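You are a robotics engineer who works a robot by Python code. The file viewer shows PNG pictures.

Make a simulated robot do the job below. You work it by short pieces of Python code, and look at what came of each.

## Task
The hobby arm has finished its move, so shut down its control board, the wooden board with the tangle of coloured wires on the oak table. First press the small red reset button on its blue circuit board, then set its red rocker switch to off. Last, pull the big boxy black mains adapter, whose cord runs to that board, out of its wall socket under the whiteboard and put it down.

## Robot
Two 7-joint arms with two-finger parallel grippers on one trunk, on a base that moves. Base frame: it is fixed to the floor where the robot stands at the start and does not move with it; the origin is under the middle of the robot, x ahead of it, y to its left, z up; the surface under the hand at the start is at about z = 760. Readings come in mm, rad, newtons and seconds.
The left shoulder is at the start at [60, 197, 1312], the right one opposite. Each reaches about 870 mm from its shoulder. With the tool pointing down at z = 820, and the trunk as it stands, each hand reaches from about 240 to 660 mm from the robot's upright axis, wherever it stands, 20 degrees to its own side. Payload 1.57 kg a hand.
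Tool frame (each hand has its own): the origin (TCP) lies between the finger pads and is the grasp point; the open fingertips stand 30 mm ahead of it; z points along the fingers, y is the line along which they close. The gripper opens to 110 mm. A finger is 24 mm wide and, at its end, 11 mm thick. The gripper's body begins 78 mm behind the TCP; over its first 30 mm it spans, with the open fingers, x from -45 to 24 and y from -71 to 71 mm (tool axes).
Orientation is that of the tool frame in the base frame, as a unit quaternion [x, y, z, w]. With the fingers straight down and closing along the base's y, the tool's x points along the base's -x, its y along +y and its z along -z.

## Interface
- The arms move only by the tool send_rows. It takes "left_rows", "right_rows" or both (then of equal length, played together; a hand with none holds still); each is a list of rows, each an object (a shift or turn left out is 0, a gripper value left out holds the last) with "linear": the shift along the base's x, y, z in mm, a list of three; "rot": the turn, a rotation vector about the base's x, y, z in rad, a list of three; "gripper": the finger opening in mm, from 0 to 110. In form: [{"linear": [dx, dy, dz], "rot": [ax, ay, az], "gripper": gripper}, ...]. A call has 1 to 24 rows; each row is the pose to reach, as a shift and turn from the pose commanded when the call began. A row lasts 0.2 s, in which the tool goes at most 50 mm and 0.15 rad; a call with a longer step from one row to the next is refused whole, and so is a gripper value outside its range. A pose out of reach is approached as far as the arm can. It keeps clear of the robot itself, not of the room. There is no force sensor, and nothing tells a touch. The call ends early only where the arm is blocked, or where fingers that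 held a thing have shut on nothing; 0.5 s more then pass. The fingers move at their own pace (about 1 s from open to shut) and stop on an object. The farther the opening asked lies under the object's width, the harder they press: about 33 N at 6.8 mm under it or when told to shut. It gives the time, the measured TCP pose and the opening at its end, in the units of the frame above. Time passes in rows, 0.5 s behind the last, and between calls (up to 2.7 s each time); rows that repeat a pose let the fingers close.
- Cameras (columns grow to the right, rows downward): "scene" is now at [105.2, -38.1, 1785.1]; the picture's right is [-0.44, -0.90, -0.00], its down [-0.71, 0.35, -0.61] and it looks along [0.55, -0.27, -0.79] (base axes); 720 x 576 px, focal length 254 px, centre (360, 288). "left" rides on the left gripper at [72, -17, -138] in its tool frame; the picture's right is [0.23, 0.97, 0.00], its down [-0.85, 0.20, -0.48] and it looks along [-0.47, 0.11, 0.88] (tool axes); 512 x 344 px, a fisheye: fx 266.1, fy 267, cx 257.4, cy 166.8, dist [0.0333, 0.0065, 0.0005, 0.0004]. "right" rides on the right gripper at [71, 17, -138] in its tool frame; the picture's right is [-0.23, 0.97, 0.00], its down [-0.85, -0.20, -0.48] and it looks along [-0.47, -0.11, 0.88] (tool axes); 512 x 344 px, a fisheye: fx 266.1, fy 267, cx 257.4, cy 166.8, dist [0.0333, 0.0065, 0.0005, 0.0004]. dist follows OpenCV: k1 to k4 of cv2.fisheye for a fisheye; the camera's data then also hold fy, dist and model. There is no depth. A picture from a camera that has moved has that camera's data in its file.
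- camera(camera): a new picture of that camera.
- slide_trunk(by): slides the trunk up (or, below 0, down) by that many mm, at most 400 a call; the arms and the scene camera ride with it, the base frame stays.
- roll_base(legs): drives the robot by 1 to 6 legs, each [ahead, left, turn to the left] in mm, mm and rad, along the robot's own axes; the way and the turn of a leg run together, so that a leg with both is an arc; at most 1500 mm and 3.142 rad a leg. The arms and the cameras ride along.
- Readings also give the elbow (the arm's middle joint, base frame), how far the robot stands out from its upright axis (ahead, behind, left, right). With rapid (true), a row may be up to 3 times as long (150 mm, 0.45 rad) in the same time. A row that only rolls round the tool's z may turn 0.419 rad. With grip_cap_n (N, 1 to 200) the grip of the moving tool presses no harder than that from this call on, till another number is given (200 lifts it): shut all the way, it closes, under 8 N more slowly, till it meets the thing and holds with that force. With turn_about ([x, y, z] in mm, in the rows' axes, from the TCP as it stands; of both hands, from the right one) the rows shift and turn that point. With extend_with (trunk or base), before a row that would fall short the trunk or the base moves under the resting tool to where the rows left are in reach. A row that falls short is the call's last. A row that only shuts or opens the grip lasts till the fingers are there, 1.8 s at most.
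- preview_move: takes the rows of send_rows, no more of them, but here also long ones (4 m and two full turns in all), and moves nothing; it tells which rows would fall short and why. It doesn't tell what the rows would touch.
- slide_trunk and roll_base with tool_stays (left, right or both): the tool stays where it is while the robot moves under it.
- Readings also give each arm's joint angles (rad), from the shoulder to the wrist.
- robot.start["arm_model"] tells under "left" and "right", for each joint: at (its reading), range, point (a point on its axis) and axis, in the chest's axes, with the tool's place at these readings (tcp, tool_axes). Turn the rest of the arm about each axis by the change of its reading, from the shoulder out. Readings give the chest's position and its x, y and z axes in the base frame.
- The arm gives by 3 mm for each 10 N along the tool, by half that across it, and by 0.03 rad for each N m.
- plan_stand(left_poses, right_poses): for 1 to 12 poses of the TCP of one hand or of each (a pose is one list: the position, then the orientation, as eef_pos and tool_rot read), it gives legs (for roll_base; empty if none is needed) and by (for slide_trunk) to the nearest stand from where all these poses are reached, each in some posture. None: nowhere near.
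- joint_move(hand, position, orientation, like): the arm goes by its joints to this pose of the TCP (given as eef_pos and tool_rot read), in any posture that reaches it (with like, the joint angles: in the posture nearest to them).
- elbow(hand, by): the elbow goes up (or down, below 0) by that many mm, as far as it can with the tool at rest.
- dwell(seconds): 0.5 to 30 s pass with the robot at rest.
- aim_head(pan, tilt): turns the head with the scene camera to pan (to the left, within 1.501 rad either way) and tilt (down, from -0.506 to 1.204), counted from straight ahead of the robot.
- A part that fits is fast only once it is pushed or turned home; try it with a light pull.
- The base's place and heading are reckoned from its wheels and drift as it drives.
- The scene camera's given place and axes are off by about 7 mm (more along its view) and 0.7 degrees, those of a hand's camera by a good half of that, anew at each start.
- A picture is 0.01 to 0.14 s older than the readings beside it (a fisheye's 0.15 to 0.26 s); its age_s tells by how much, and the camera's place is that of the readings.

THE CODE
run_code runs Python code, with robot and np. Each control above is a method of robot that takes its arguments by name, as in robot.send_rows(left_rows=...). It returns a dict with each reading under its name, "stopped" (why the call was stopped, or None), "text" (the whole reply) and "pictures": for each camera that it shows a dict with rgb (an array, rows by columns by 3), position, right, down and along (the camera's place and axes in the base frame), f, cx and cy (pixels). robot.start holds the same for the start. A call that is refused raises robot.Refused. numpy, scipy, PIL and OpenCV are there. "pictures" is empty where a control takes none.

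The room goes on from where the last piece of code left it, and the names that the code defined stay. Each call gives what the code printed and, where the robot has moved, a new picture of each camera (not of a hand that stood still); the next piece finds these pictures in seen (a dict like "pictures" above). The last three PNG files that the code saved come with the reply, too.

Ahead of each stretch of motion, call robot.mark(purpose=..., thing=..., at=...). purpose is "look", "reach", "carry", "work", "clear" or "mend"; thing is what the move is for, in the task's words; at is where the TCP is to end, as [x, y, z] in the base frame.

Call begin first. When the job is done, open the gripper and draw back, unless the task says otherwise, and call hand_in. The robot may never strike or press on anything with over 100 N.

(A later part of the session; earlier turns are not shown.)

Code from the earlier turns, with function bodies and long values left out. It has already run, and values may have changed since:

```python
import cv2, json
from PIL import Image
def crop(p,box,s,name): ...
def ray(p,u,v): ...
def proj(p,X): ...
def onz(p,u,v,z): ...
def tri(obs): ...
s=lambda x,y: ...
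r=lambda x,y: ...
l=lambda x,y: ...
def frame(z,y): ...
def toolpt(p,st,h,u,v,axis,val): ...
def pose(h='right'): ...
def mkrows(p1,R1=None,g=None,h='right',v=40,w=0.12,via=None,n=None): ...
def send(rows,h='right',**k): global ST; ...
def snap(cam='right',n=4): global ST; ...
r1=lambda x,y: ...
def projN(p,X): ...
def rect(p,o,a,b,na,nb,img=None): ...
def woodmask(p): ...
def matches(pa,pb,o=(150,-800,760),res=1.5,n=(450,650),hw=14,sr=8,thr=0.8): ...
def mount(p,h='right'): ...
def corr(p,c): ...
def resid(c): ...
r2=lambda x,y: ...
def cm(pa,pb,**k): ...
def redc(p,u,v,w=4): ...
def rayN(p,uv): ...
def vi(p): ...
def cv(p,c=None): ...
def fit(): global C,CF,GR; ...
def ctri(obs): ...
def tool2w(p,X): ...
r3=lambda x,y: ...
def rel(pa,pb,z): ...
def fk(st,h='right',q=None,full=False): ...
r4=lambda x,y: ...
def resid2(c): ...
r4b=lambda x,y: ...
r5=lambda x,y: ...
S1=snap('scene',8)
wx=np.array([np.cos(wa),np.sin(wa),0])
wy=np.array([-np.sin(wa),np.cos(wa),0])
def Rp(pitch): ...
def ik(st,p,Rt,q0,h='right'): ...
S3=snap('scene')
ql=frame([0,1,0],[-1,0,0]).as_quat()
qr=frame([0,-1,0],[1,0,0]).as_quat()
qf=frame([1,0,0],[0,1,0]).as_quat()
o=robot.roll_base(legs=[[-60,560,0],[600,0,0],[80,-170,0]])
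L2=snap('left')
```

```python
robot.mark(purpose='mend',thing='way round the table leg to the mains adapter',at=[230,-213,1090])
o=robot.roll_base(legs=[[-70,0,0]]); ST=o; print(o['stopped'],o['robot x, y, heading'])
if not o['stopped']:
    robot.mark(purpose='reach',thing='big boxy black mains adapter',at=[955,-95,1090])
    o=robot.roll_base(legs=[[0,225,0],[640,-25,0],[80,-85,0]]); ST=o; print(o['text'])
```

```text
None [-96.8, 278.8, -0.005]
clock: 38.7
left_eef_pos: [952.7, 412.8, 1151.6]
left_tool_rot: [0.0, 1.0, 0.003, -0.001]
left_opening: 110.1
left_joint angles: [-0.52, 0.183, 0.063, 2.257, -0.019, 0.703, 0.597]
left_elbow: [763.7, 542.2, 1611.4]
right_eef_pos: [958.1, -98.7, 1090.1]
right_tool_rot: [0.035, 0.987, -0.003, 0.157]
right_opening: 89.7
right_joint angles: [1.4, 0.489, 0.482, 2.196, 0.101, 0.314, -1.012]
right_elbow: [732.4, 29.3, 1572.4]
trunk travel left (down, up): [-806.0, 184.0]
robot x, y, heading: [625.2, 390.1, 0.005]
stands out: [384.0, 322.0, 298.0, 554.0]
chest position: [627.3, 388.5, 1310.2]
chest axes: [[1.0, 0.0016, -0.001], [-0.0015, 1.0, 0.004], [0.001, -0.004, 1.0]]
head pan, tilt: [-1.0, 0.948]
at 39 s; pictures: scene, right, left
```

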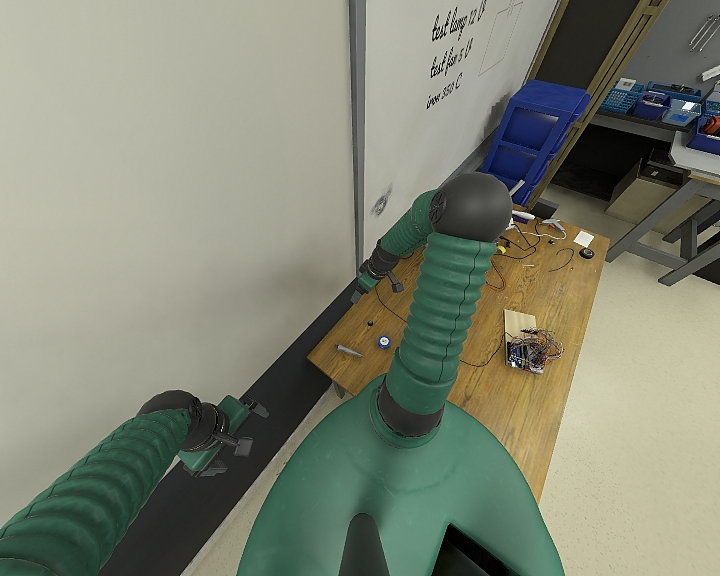

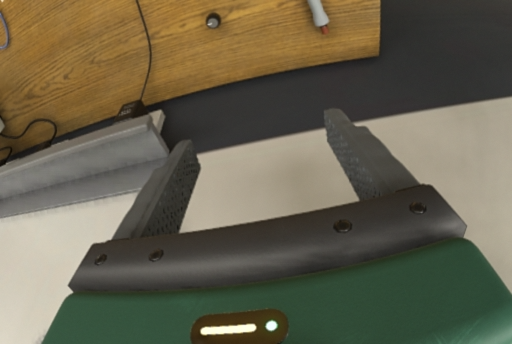

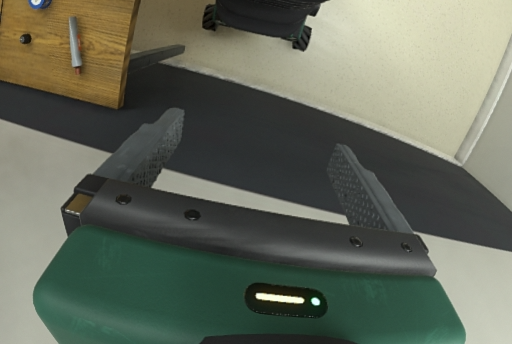

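```python
Q1=snap(); S4=snap('scene'); L3=snap('left')
crop(Q1,(90,70,210,190),8,'a.png')
for uv in[(380,56),(270,73),(160,102),(60,133)]: print('edge',onz(cv(Q1),*uv,760))
print('corner',onz(L3,118,108,760),onz(S4,307,357,760))
print('black',onz(cv(Q1),213,20,770),'tube',onz(cv(Q1),324,29,775))
print('adapter',[onz(cv(Q1),130,108,z) for z in(800,830,860)])
print('adapter',tri([(S1,332.5,253),(S3,216,278),(cv(Q1),130,108)]))
print('tray',tri([(S1,317,248),(S3,197,280),(cv(Q1),152,123)]))
```

```text
edge [1095.176  128.596  760.   ]
edge [1076.219  -83.478  760.   ]
edge [1062.213 -299.868  760.   ]
edge [1034.508 -568.264  760.   ]
corner [1089.868  129.389  760.   ] [1089.889  122.864  760.   ]
black [ 949.524 -143.732  770.   ] tube [1013.75    23.118  775.   ]
adapter [array([1031.792, -338.467,  800.   ]), array([1018.024, -318.654,  830.   ]), array([1004.256, -298.842,  860.   ])]
adapter (array([1014.503, -314.158,  855.849]), [9.3, 3.9, 11.8])
tray (array([1008.451, -244.333,  927.058]), [5.3, 2.0, 4.4])
at 39 s; pictures: a.png
```

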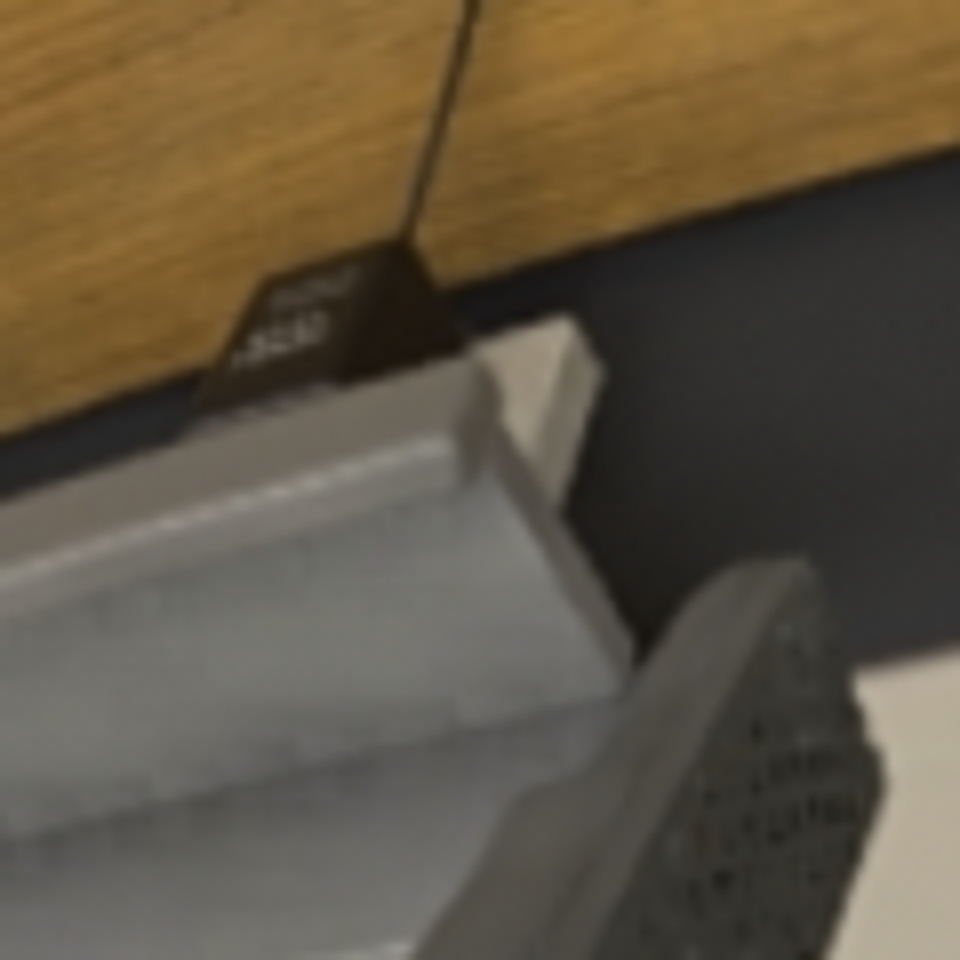

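```python
tgt=[895,-305,880]
robot.mark(purpose='reach',thing='big boxy black mains adapter',at=tgt)
o=robot.slide_trunk(by=-170); ST=o; print(o['stopped'],o['right_eef_pos'])
rr=mkrows(tgt,Rp(20),via=[890,-215,915],w=0.13,v=45)
t=robot.preview_move(right_rows=rr)['text']; print(t)
if 'would fall short' not in t:
    o=send(rr); print(o['text'])
```

```text
None [956.9, -93.9, 919.8]
every row is in reach
9 rows; stopped: None [893.3, -307.4, 878.9] [0.032, 0.819, -0.019, 0.573] 89.7
clock: 43.7
left_eef_pos: [952.0, 416.6, 983.3]
left_tool_rot: [-0.001, 1.0, 0.001, -0.001]
left_opening: 110.1
left_joint angles: [-0.52, 0.182, 0.059, 2.258, -0.014, 0.702, 0.59]
left_elbow: [764.0, 542.0, 1439.1]
right_eef_pos: [893.3, -307.4, 878.9]
right_tool_rot: [0.032, 0.819, -0.019, 0.573]
right_opening: 89.7
right_joint angles: [2.246, 1.564, 1.014, 1.428, 0.187, 0.717, -2.009]
right_elbow: [516.5, -66.2, 1125.1]
right joints allow a turn about the tool's z of: [5.585, -1.047]
trunk travel left (down, up): [-636.0, 354.0]
robot x, y, heading: [625.4, 393.7, 0.005]
stands out: [383.0, 322.0, 299.0, 762.0]
chest position: [626.0, 390.8, 1139.7]
chest axes: [[1.0, 0.0016, -0.0005], [-0.0016, 1.0, 0.0028], [0.0005, -0.0028, 1.0]]
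head pan, tilt: [-1.0, 0.948]
at 44 s; pictures: scene, right, left
```

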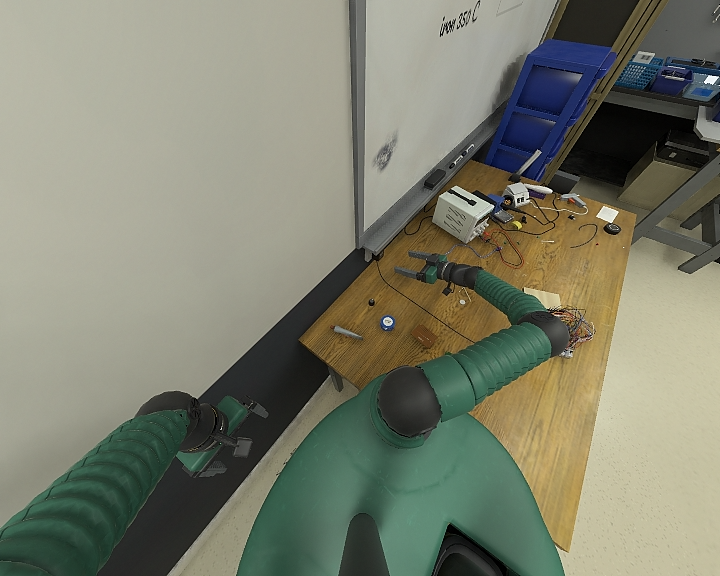

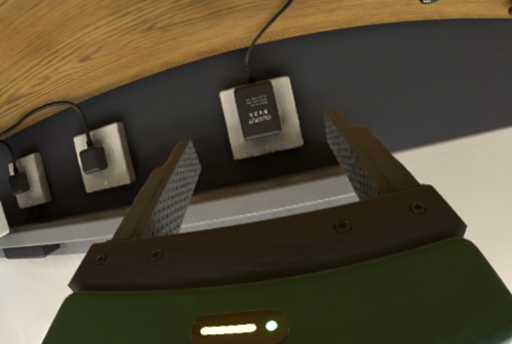

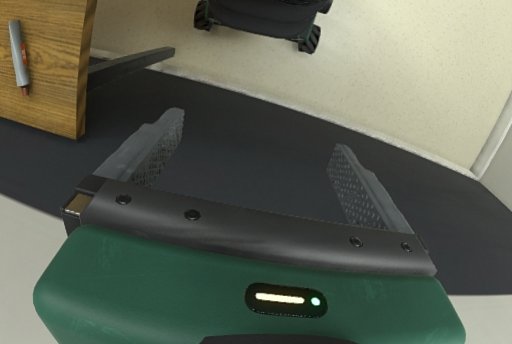

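```python
ST=robot.dwell(seconds=0.5); print(ST['right_eef_pos'],ST['right_joint angles'])
Q2=snap(n=6); S5=snap('scene',6)
def gam(p,g=0.55): return (255*(p['rgb']/255.)**g).astype(np.uint8)
crop(gam(Q2),(205,55,325,175),8,'a.png'); crop(gam(Q1),(100,80,180,140),12,'b.png'); crop(gam(S5),(350,225,450,305),10,'c.png')
print(cv(Q2)['position'])
```

```text
[893.4, -307.1, 879.3] [2.246, 1.562, 1.014, 1.431, 0.187, 0.712, -2.009]
[ 742.016 -277.93   860.951]
at 44 s; pictures: scene, a.png, b.png, c.png
```

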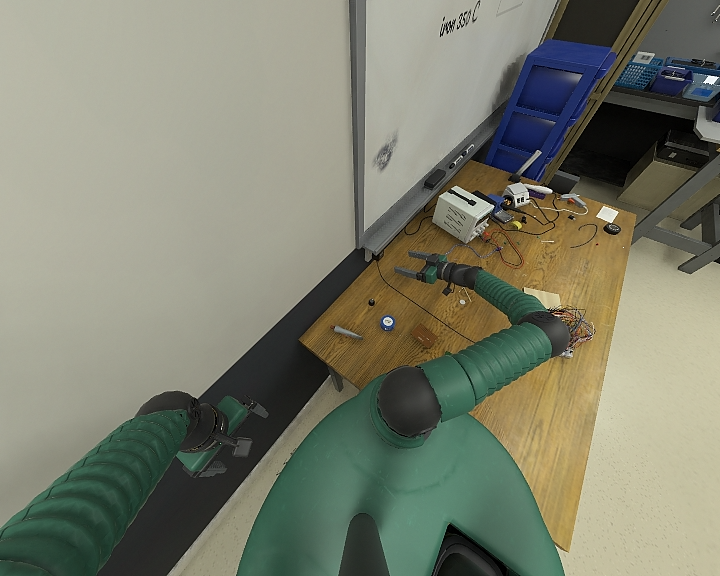

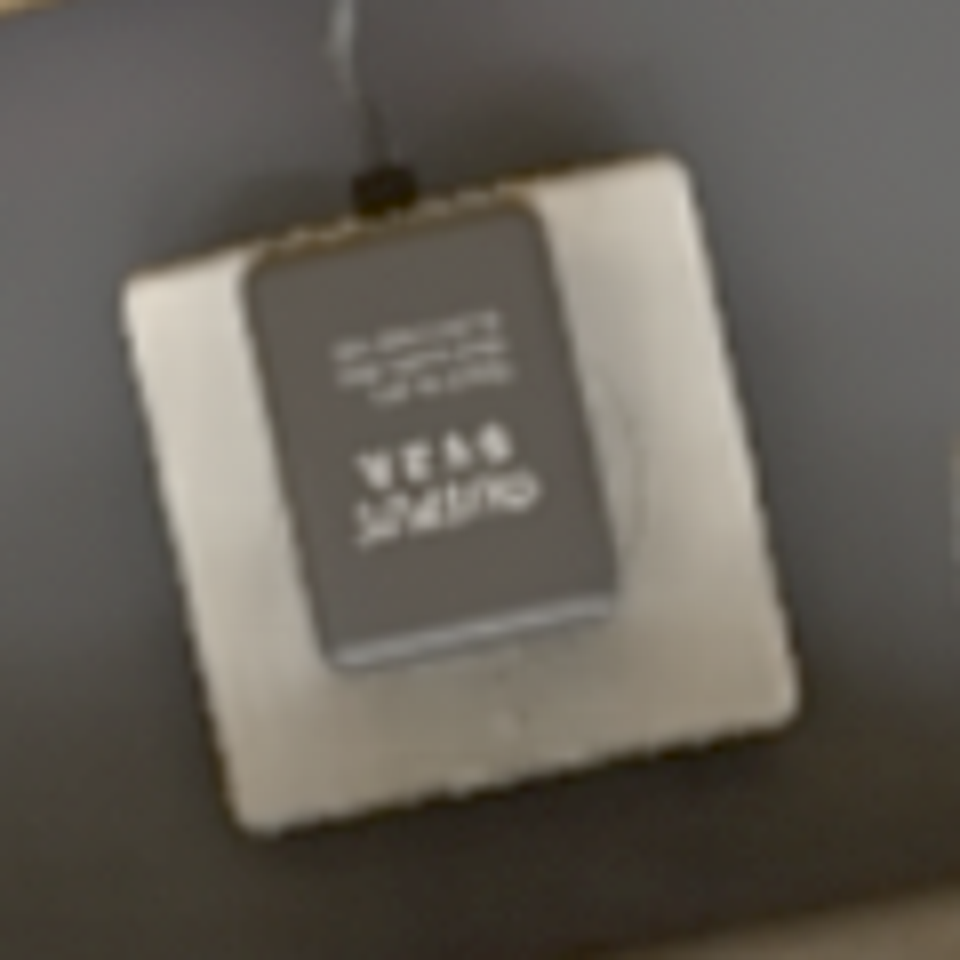

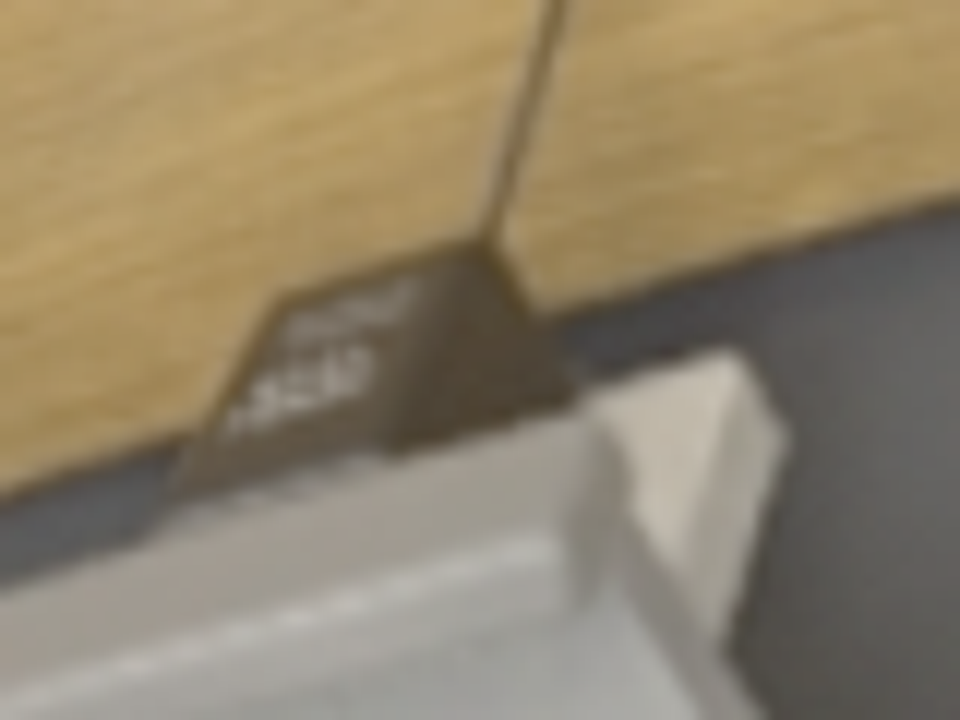

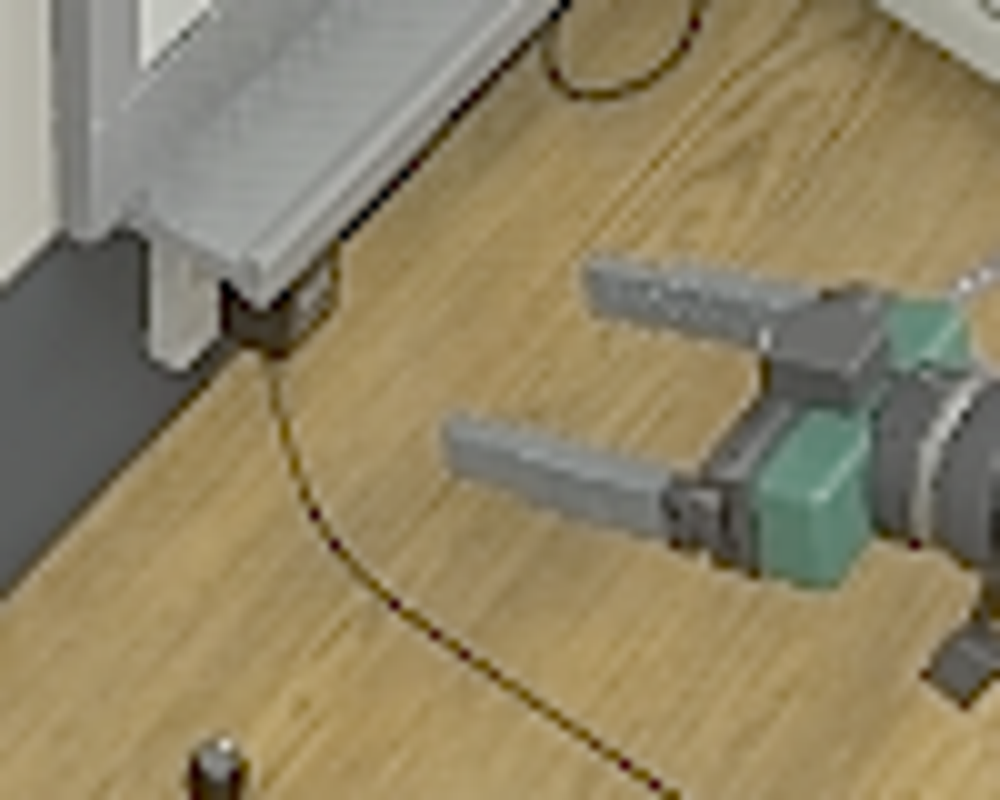

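```python
q2=lambda x,y:(Q2,205+x/8-.5,55+y/8-.5); q1=lambda x,y:(Q1,100+x/12-.5,80+y/12-.5)
W=np.array([wx,wy,[0,0,1]])
for n_,ob in dict(bl=[q2(535,195),q1(480,235)],br=[q2(237,262),q1(275,298)],text=[q2(443,483),q1(305,385)],plate=[q2(683,152),q1(730,348)]).items():
    X,e=ctri(ob); print(n_,X,W@X,e)
def onw(p,u,v,d):
    o_,d_=ray(cv(p),u,v); return W@(o_+d_*(d-o_@wx)/(d_@wx))
face=(W@ctri([q2(443,483),q1(305,385)])[0])[0]; plate=(W@ctri([q2(683,152),q1(730,348)])[0])[0]
for xy in[(537,193),(235,262),(330,675),(625,612)]: print('face',onw(*q2(*xy),face))
for xy in[(685,150),(120,283),(240,842),(806,718)]: print('plate',onw(*q2(*xy),plate))
print('relief',onw(*q2(382,168),(face+plate)/2),'circle',onw(*q2(640,470),plate))
for uv in[(123,121),(73,138),(86,194),(135,180)]: print('plate2',onw(Q2,*uv,plate))
for uv in[(380,56),(270,73),(160,102),(60,133)]: print('edge',W@onz(cv(Q1),*uv,760))
for uv in[(60,105),(150,73),(230,51),(330,29),(450,18)]: print('edge2',W@onz(cv(Q2),*uv,760))
im,_=rect(cv(Q2),W.T@[face,-100,980],-wy/4,[0,0,-.25],1100,900,img=gam(Q2)); Image.fromarray(im).save('a.png')
im,_=rect(S5,[1150,150,760],[0,-1,0],[-1,0,0],900,900)
for x in range(300,1150,100): cv2.line(im,(0,1150-x),(999,1150-x),(255,0,0),1); cv2.putText(im,str(x),(2,1150-x-2),0,0.45,(255,255,255))
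for y in range(-700,150,100): cv2.line(im,(150-y,0),(150-y,899),(255,0,0),1); cv2.putText(im,str(y),(150-y+2,12),0,0.45,(255,255,0))
Image.fromarray(im).save('b.png')
```

```text
bl [1014.596 -297.919  816.847] [1034.077 -221.008  816.847] [2.9, 2.9]
br [1012.333 -335.62   815.482] [1034.648 -258.772  815.482] [1.2, 1.2]
text [1011.097 -315.826  849.771] [1031.932 -239.126  849.771] [1.5, 1.5]
plate [1049.373 -277.786  809.444] [1067.247 -198.323  809.444] [2.5, 2.5]
face [1031.932 -218.24   815.441]
face [1031.932 -257.674  815.252]
face [1031.932 -257.304  869.69 ]
face [1031.932 -218.771  869.804]
plate [1067.247 -195.779  807.871]
plate [1067.247 -279.545  808.137]
plate [1067.247 -280.425  891.83 ]
plate [1067.247 -195.956  891.163]
relief [1049.589 -237.686  804.377] circle [1067.247 -212.049  851.566]
plate2 [1067.247 -413.998  811.29 ]
plate2 [1067.247 -507.176  810.454]
plate2 [1067.247 -509.703  893.559]
plate2 [1067.247 -417.528  889.749]
edge [1082.451  210.349  760.   ]
edge [1079.448   -2.55   760.   ]
edge [1081.706 -219.38   760.   ]
edge [1074.204 -489.099  760.   ]
edge2 [1057.191 -511.118  760.   ]
edge2 [1076.378 -365.807  760.   ]
edge2 [1085.796 -259.832  760.   ]
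edge2 [1080.916 -133.751  760.   ]
edge2 [1083.116   47.572  760.   ]
at 44 s; pictures: a.png, b.png
```

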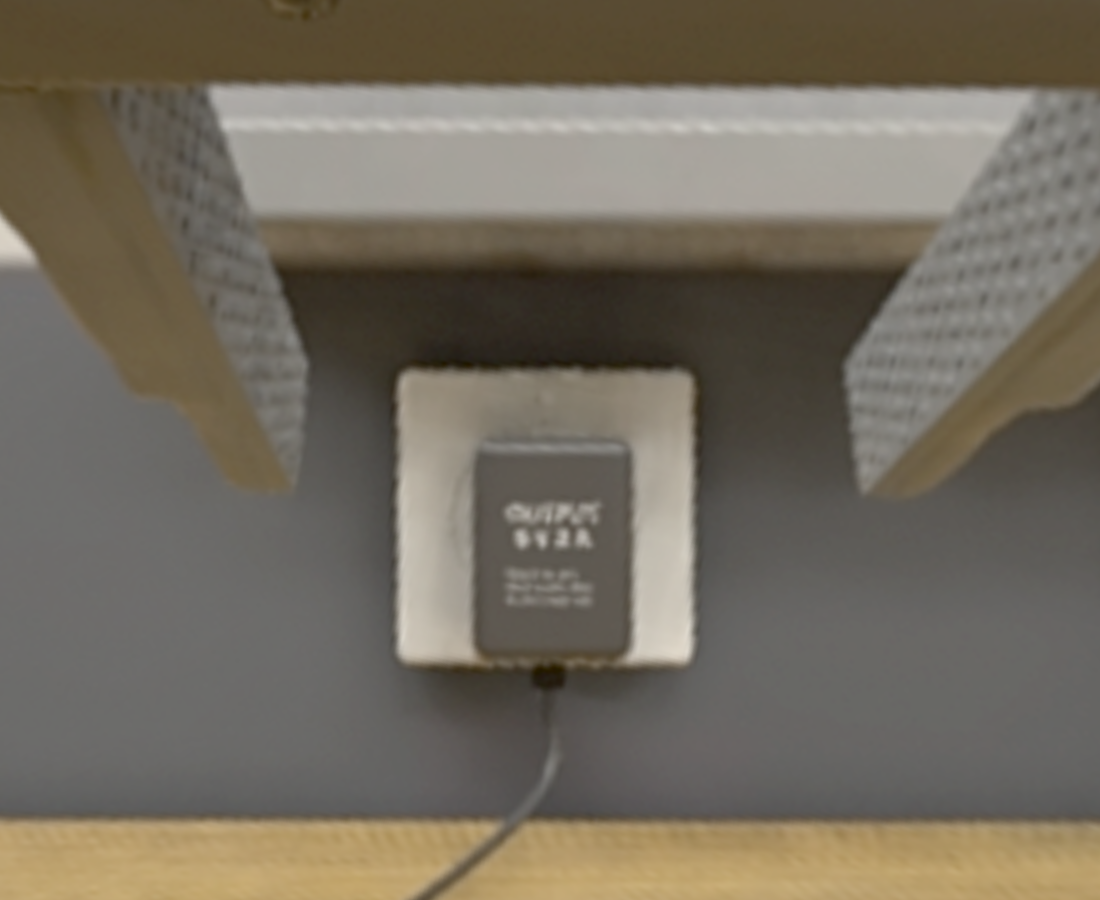

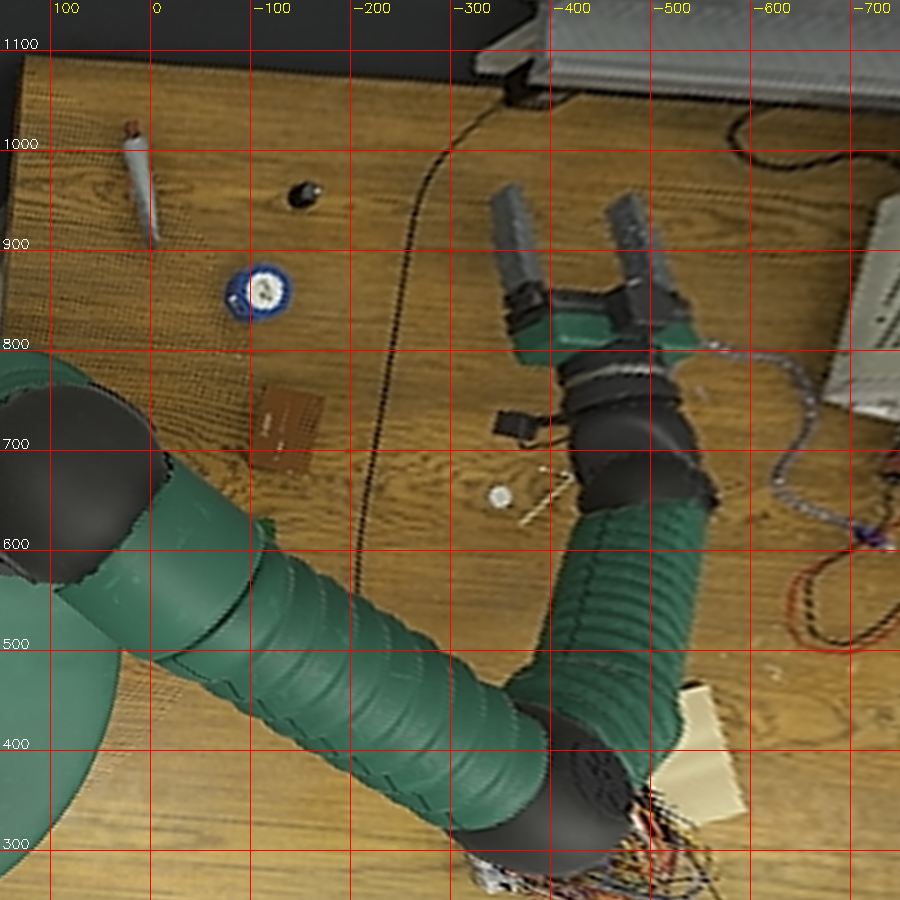

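```python
G=W.T@[1028,-238,854]
rr=mkrows(G,Rp(20),g=64,via=W.T@[970,-238,858],v=35)
last=dict(rr[-1]); rr[-1]=dict(rr[-1],linear=(np.array(rr[-1]['linear'])-4*wx).tolist()); rr+= [dict(last,linear=(np.array(last['linear'])-0.7*wx).tolist()),last]
t=robot.preview_move(right_rows=rr)['text']; print(t)
robot.mark(purpose='reach',thing='big boxy black mains adapter',at=G.tolist())
o=send(rr); print(W@o['right_eef_pos'],o['right_joint angles'])
Q3=snap()
crop(gam(Q3),(170,50,350,230),5,'a.png')
```

```text
every row is in reach
6 rows; stopped: None [1009.4, -313.9, 854.7] [0.03, 0.817, -0.022, 0.575] 63.9
[1030.094 -237.333  854.7  ] [1.981, 1.677, 1.065, 1.285, 0.202, 0.571, -1.995]
at 46 s; pictures: scene, right, a.png
```

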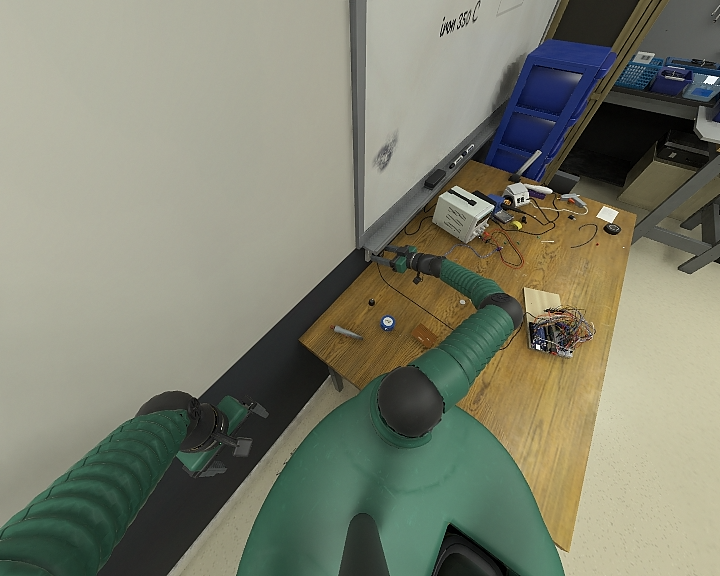

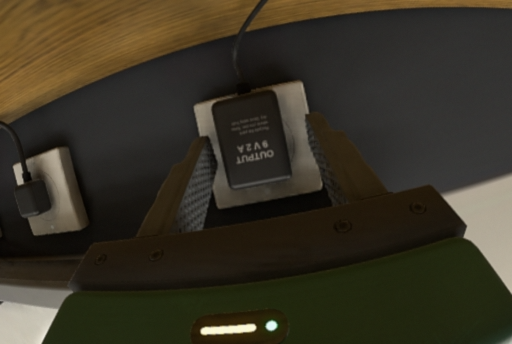

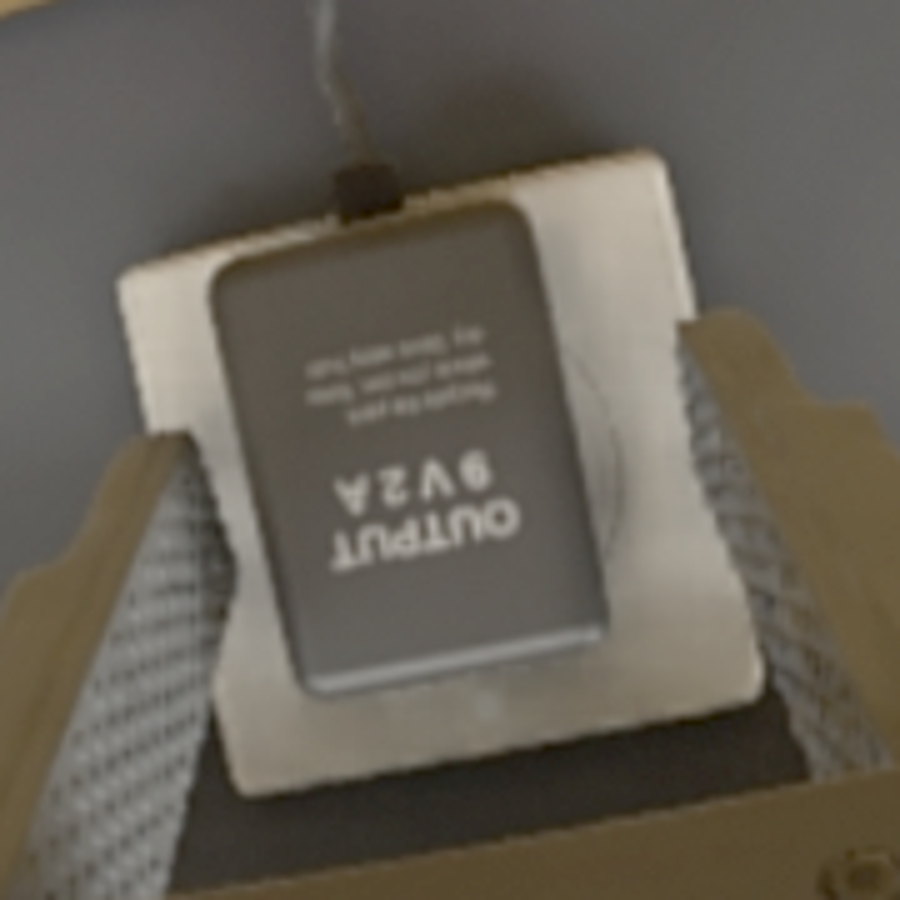

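```python
q3=lambda x,y:(Q3,170+x/5-.5,50+y/5-.5)
for n_,ob in dict(bl=[q2(537,193),q3(527,192)],br=[q2(235,262),q3(205,265)],tr=[q2(330,675),q3(307,702)],tl=[q2(625,612),q3(612,642)],p1=[q2(685,150),q3(663,145)],p2=[q2(120,283),q3(114,275)],p3=[q2(240,842),q3(237,802)],p4=[q2(806,718),q3(768,700)]).items():
    X,e=ctri(ob); print(n_,W@X,e)
for xy in[(527,192),(205,265),(307,702),(612,642)]: print('face',onw(*q3(*xy),1032))
for xy in[(663,145),(114,275),(237,802),(768,700)]: print('plate',onw(*q3(*xy),1067))
print('tcp',W@tool2w(Q3,[0,0,0]),'tip',W@tool2w(Q3,[-11.5,0,30]),W@tool2w(Q3,[11.5,0,30]))
```

```text
bl [1048.724 -218.494  812.695] [0.5, 0.5]
br [1033.038 -257.953  814.77 ] [0.3, 0.3]
tr [1037.692 -258.5    869.654] [0.5, 0.5]
tl [1040.934 -219.381  870.107] [0.7, 0.7]
p1 [1105.545 -193.045  801.833] [0.8, 0.8]
p2 [1065.278 -279.176  808.466] [0.0, 0.0]
p3 [1077.601 -282.891  892.602] [0.5, 0.5]
p4 [1079.949 -196.003  892.64 ] [1.1, 1.1]
face [1032.    -219.262  814.851]
face [1032.    -257.851  814.608]
face [1032.    -257.63   868.184]
face [1032.    -220.195  868.142]
plate [1067.    -198.372  807.778]
plate [1067.    -279.704  808.22 ]
plate [1067.    -280.125  889.251]
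plate [1067.    -198.713  889.087]
tcp [1030.799 -236.638  853.827] tip [1062.921 -236.564  854.491] [1055.134 -236.594  832.849]
at 46 s; pictures: none, as the robot has not moved
```

```python
p,Rr=pose(); d=-2*wy
robot.mark(purpose='reach',thing='big boxy black mains adapter',at=(p+d).tolist())
o=send([{'linear':d.tolist(),'gripper':50},{'linear':d.tolist(),'gripper':0}]); print(W@o['right_eef_pos'])
Q4=snap()
crop(gam(Q4),(170,50,350,230),5,'a.png')
```

```text
2 rows; stopped: None [1008.5, -316.9, 854.0] [0.033, 0.818, -0.023, 0.573] 41.2
[1029.422 -240.392  854.   ]
at 47 s; pictures: scene, right, a.png
```

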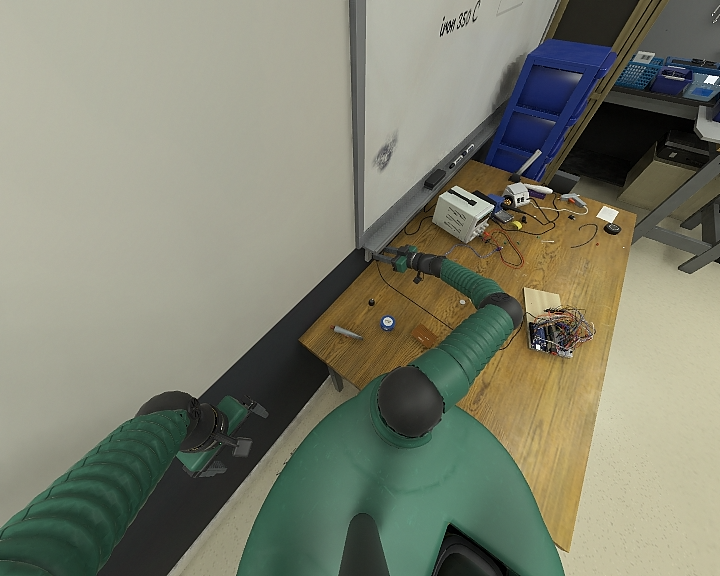

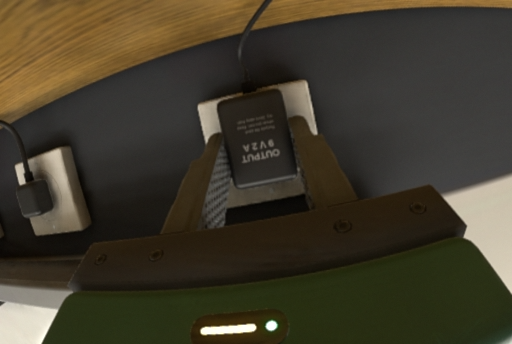

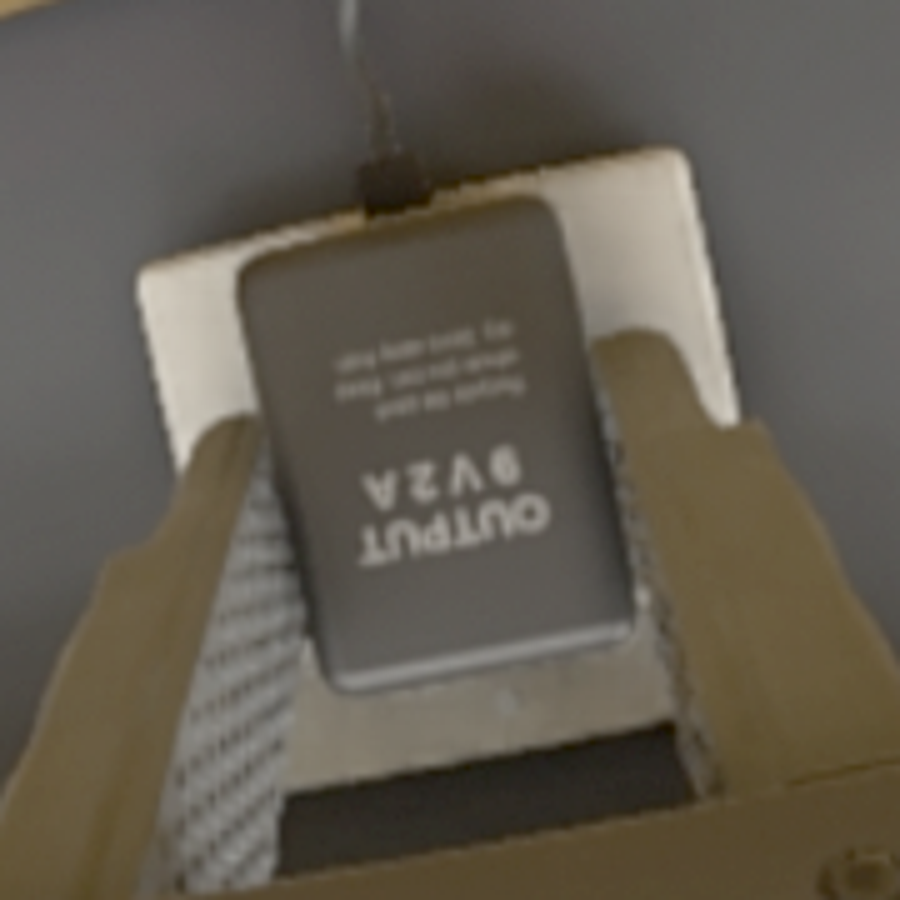

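```python
p,Rr=pose()
ds=[0,1,3,6,10,15,21,28,36,45,58,74,88,94,95]
robot.mark(purpose='work',thing='big boxy black mains adapter',at=(p-95*wx).tolist())
o=send([{'linear':(-x*wx).tolist(),'gripper':0} for x in ds]); print(W@o['right_eef_pos'],o['right_joint angles'])
Q5=snap(); S6=snap('scene',10)
crop(gam(Q5),(170,50,350,230),5,'a.png'); crop(gam(S6,0.7),(375,240,435,290),18,'b.png')
```

```text
15 rows; stopped: None [914.2, -309.8, 854.0] [0.032, 0.818, -0.021, 0.574] 41.2
[ 934.855 -240.382  854.   ] [2.194, 1.635, 1.018, 1.368, 0.168, 0.693, -2.028]
at 50 s; pictures: scene, right, a.png, b.png
```

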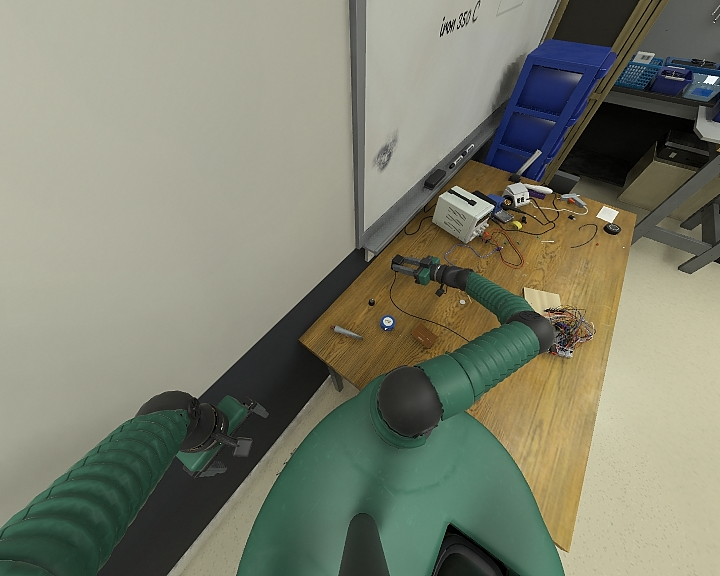

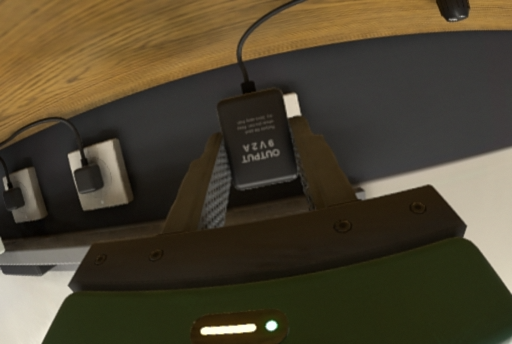

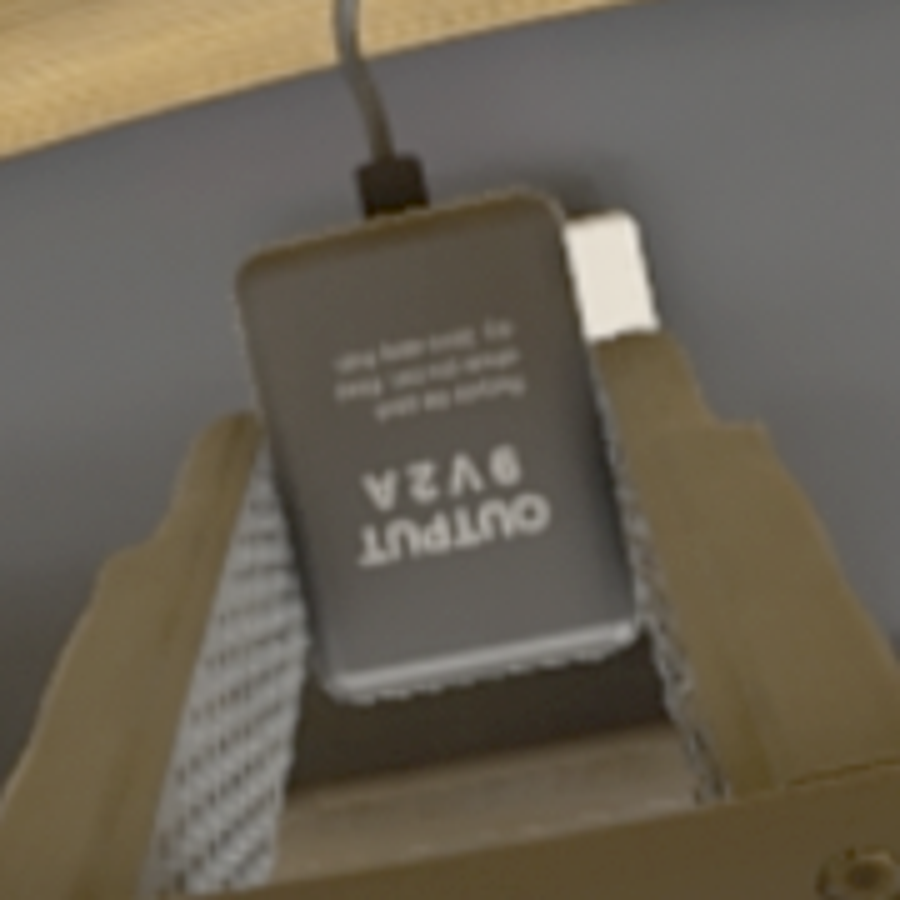

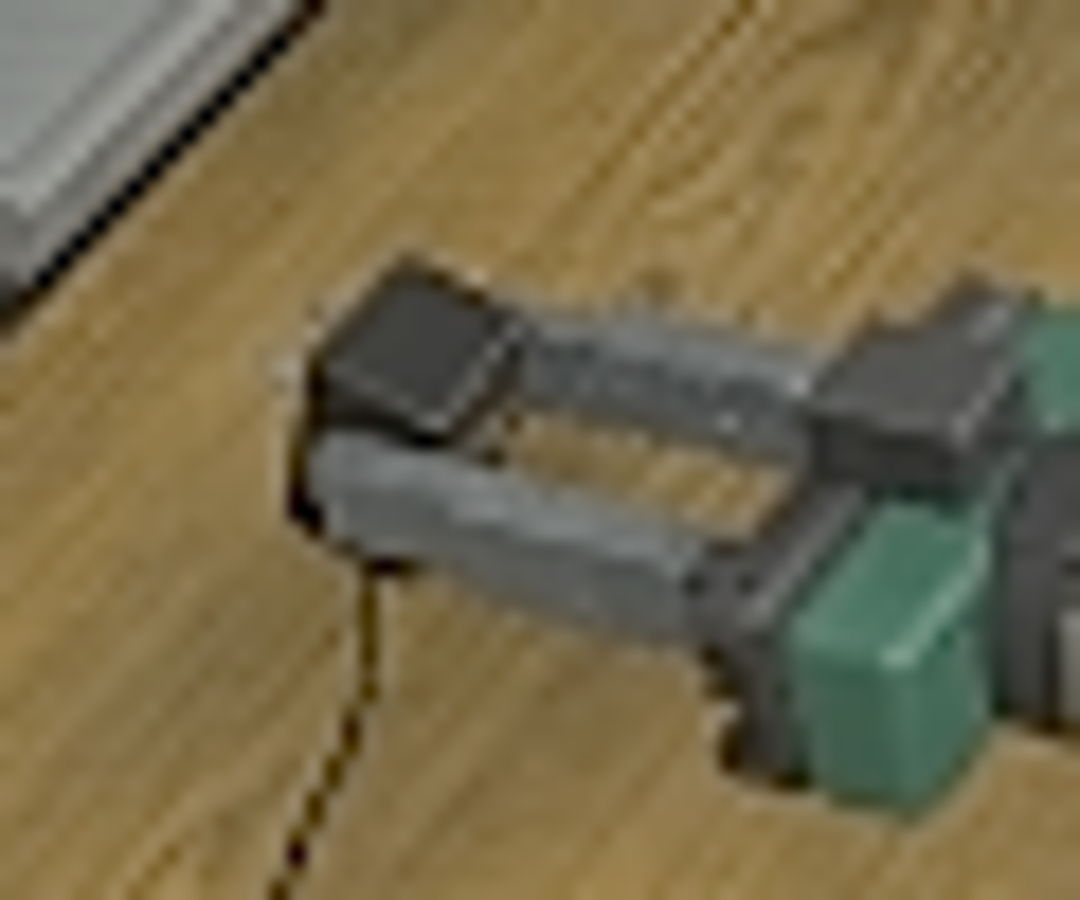

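```python
S6=snap('scene',30)
s6=lambda x,y:np.array([375+x/18-.5,240+y/18-.5])
f0=1032-95; b0_=1067-95; yc=-239.5
top=[(f0,yc+20,869),(f0,yc-20,869),(b0_,yc-20,869),(b0_,yc+20,869)]
obs=[s6(442,432),s6(530,322),s6(408,252),s6(305,368)]
pr=[proj(S6,W.T@np.array(t_)) for t_ in top]; off=np.mean(np.array(obs)-pr,0); print(np.array(obs)-pr)
a=S6['rgb'].astype(float); ratio=(a[...,2]/(a[...,0]+1))
box=(383,250,413,278); sc=30
ims=[]
for src in(gam(S6,0.7),np.repeat(np.clip((ratio-0.3)*600,0,255).astype(np.uint8)[...,None],3,2)):
    im=np.array(Image.fromarray(src).crop(box).resize((30*20,28*20),Image.BICUBIC))
    def pp(X): return tuple(int(v) for v in (proj(S6,W.T@np.array(X,float))+off+.5-box[:2])*20)
    for i in range(4): cv2.line(im,pp(top[i]),pp(top[(i+1)%4]),(255,0,0),1)
    cv2.line(im,pp(top[3]),pp((b0_,yc+20,815)),(255,0,0),1); cv2.line(im,pp((f0,yc+20,815)),pp((b0_,yc+20,815)),(255,0,0),1)
    for dy in(-9.5,9.5):
        for L in(0,10,19): cv2.circle(im,pp((b0_+L,yc+dy,849)),2,(0,0,255),-1)
    ims.append(im)
Image.fromarray(np.hstack(ims)).save('a.png')
```

```text
[[ 0.064 -2.398]
 [-0.512 -2.256]
 [ 0.332 -2.14 ]
 [ 0.151 -1.795]]
at 50 s; pictures: a.png
```

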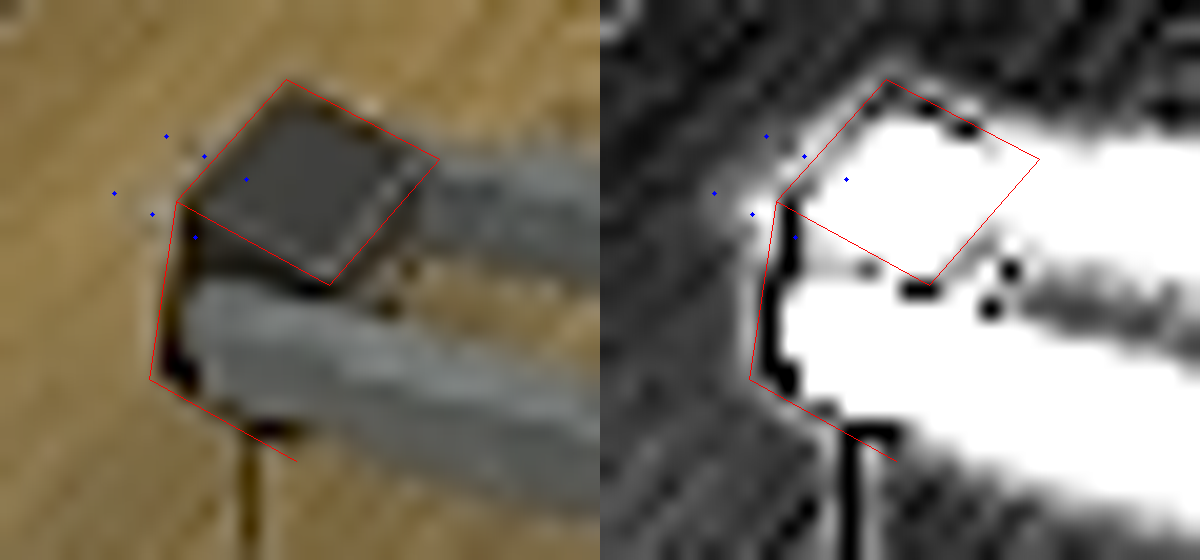

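```python
tgt=np.array([918,-318,810.5])
rr=mkrows(tgt+[0,0,11],Rp(81),g=0,via=[916,-314,850],w=0.135)
last=rr[-1]
for dz in(5,8.5,10.3,11): rr.append(dict(last,linear=(np.array(last['linear'])-[0,0,dz]).tolist()))
t=robot.preview_move(right_rows=rr)['text']; print(t)
if 'would fall short' not in t:
    robot.mark(purpose='carry',thing='big boxy black mains adapter',at=tgt.tolist())
    o=send(rr); print(o['text'])
    Q6=snap(); S7=snap('scene',10)
    crop(gam(Q6,.7),(150,10,370,230),4,'a.png'); crop(gam(S7,0.7),(360,230,450,310),11,'b.png')
```

```text
every row is in reach
14 rows; stopped: None [919.0, -316.5, 817.3] [0.033, 0.997, -0.002, 0.076] 41.2
clock: 52.9
left_eef_pos: [953.1, 416.6, 982.6]
left_tool_rot: [-0.001, 1.0, 0.0, -0.001]
left_opening: 110.1
left_joint angles: [-0.522, 0.183, 0.059, 2.258, -0.016, 0.7, 0.592]
left_elbow: [764.0, 542.0, 1439.1]
right_eef_pos: [919.0, -316.5, 817.3]
right_tool_rot: [0.033, 0.997, -0.002, 0.076]
right_opening: 41.2
right_joint angles: [1.337, 1.136, 0.227, 1.196, -0.093, 0.763, -1.114]
right_elbow: [761.6, -90.6, 1241.1]
right joints allow a turn about the tool's z of: [4.712, -2.269]
trunk travel left (down, up): [-636.0, 354.0]
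robot x, y, heading: [625.5, 393.8, 0.005]
stands out: [383.0, 321.0, 299.0, 768.0]
chest position: [627.1, 392.7, 1140.8]
chest axes: [[1.0, 0.0017, -0.0006], [-0.0017, 1.0, 0.0009], [0.0006, -0.0009, 1.0]]
head pan, tilt: [-1.0, 0.948]
at 53 s; pictures: scene, right, a.png, b.png
```

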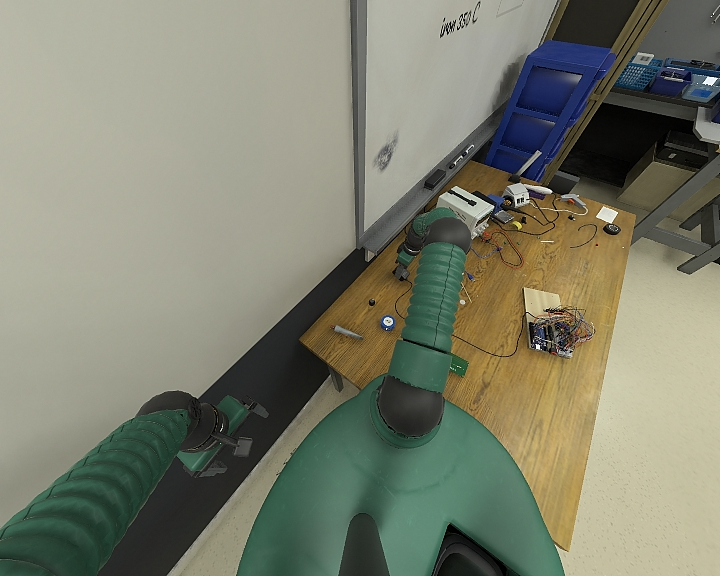

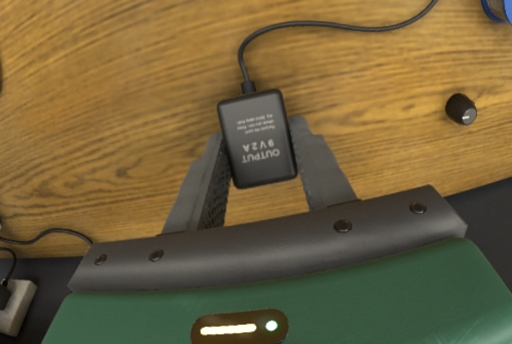

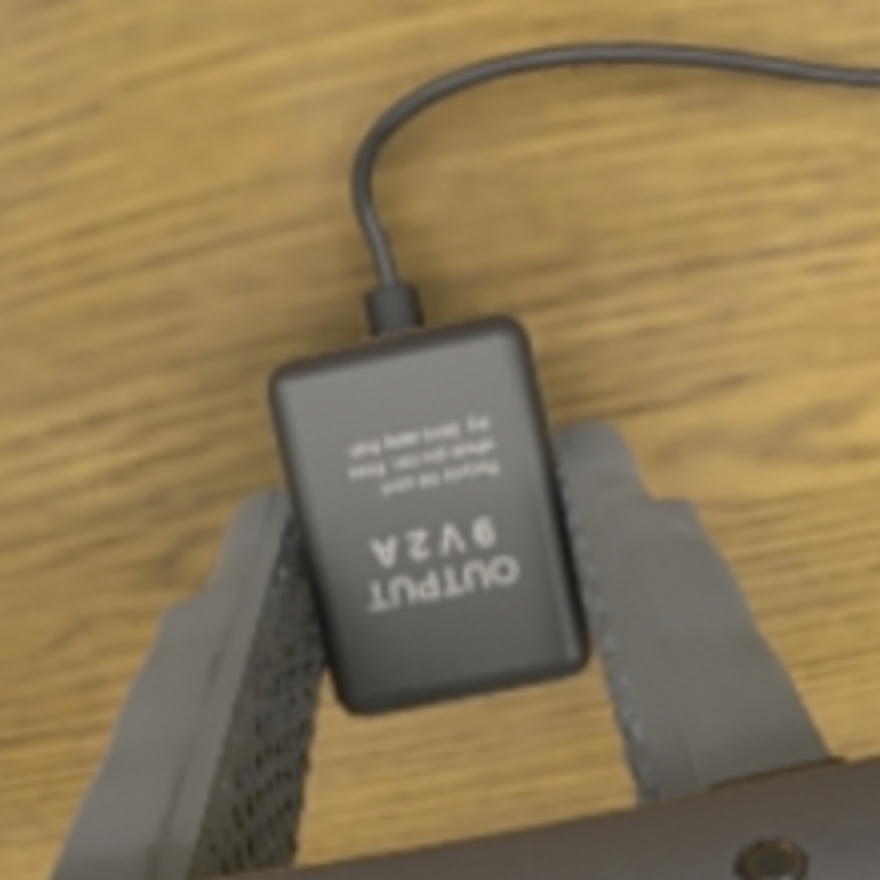

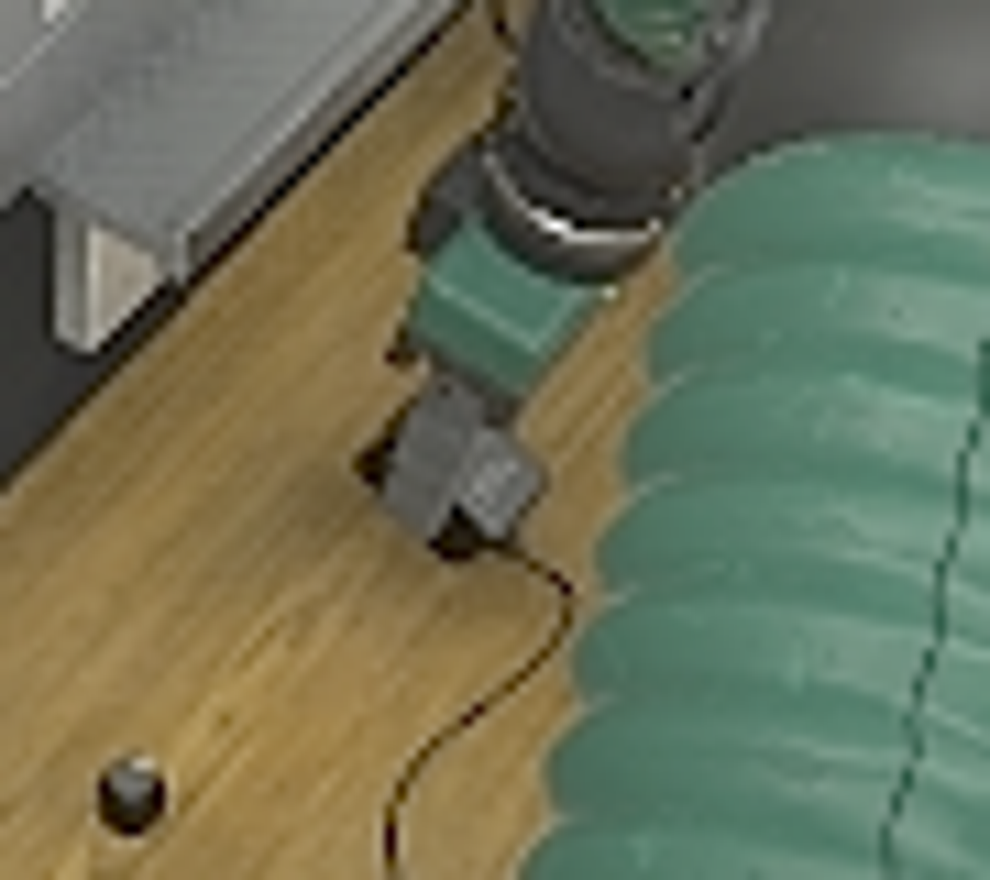

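```python
zt=Rp(81).apply([0,0,1]); u=np.array([0,0,6.])
robot.mark(purpose='clear',thing='big boxy black mains adapter',at=(tgt+u-140*zt).tolist())
rows=[{'linear':[0,0,4]},{'linear':u.tolist()},{'linear':u.tolist(),'gripper':80}]+[{'linear':(u-d*zt).tolist(),'gripper':90} for d in(10,35,70,105,130,140)]
o=send(rows)
Q7=snap(); S8=snap('scene',10)
crop(gam(Q7,.7),(150,0,370,220),4,'a.png'); crop(gam(S8,0.7),(320,210,610,390),4,'b.png')
```

```text
9 rows; stopped: None [896.2, -315.6, 955.9] [0.037, 0.996, -0.004, 0.078] 90.0
at 56 s; pictures: scene, right, a.png, b.png
```

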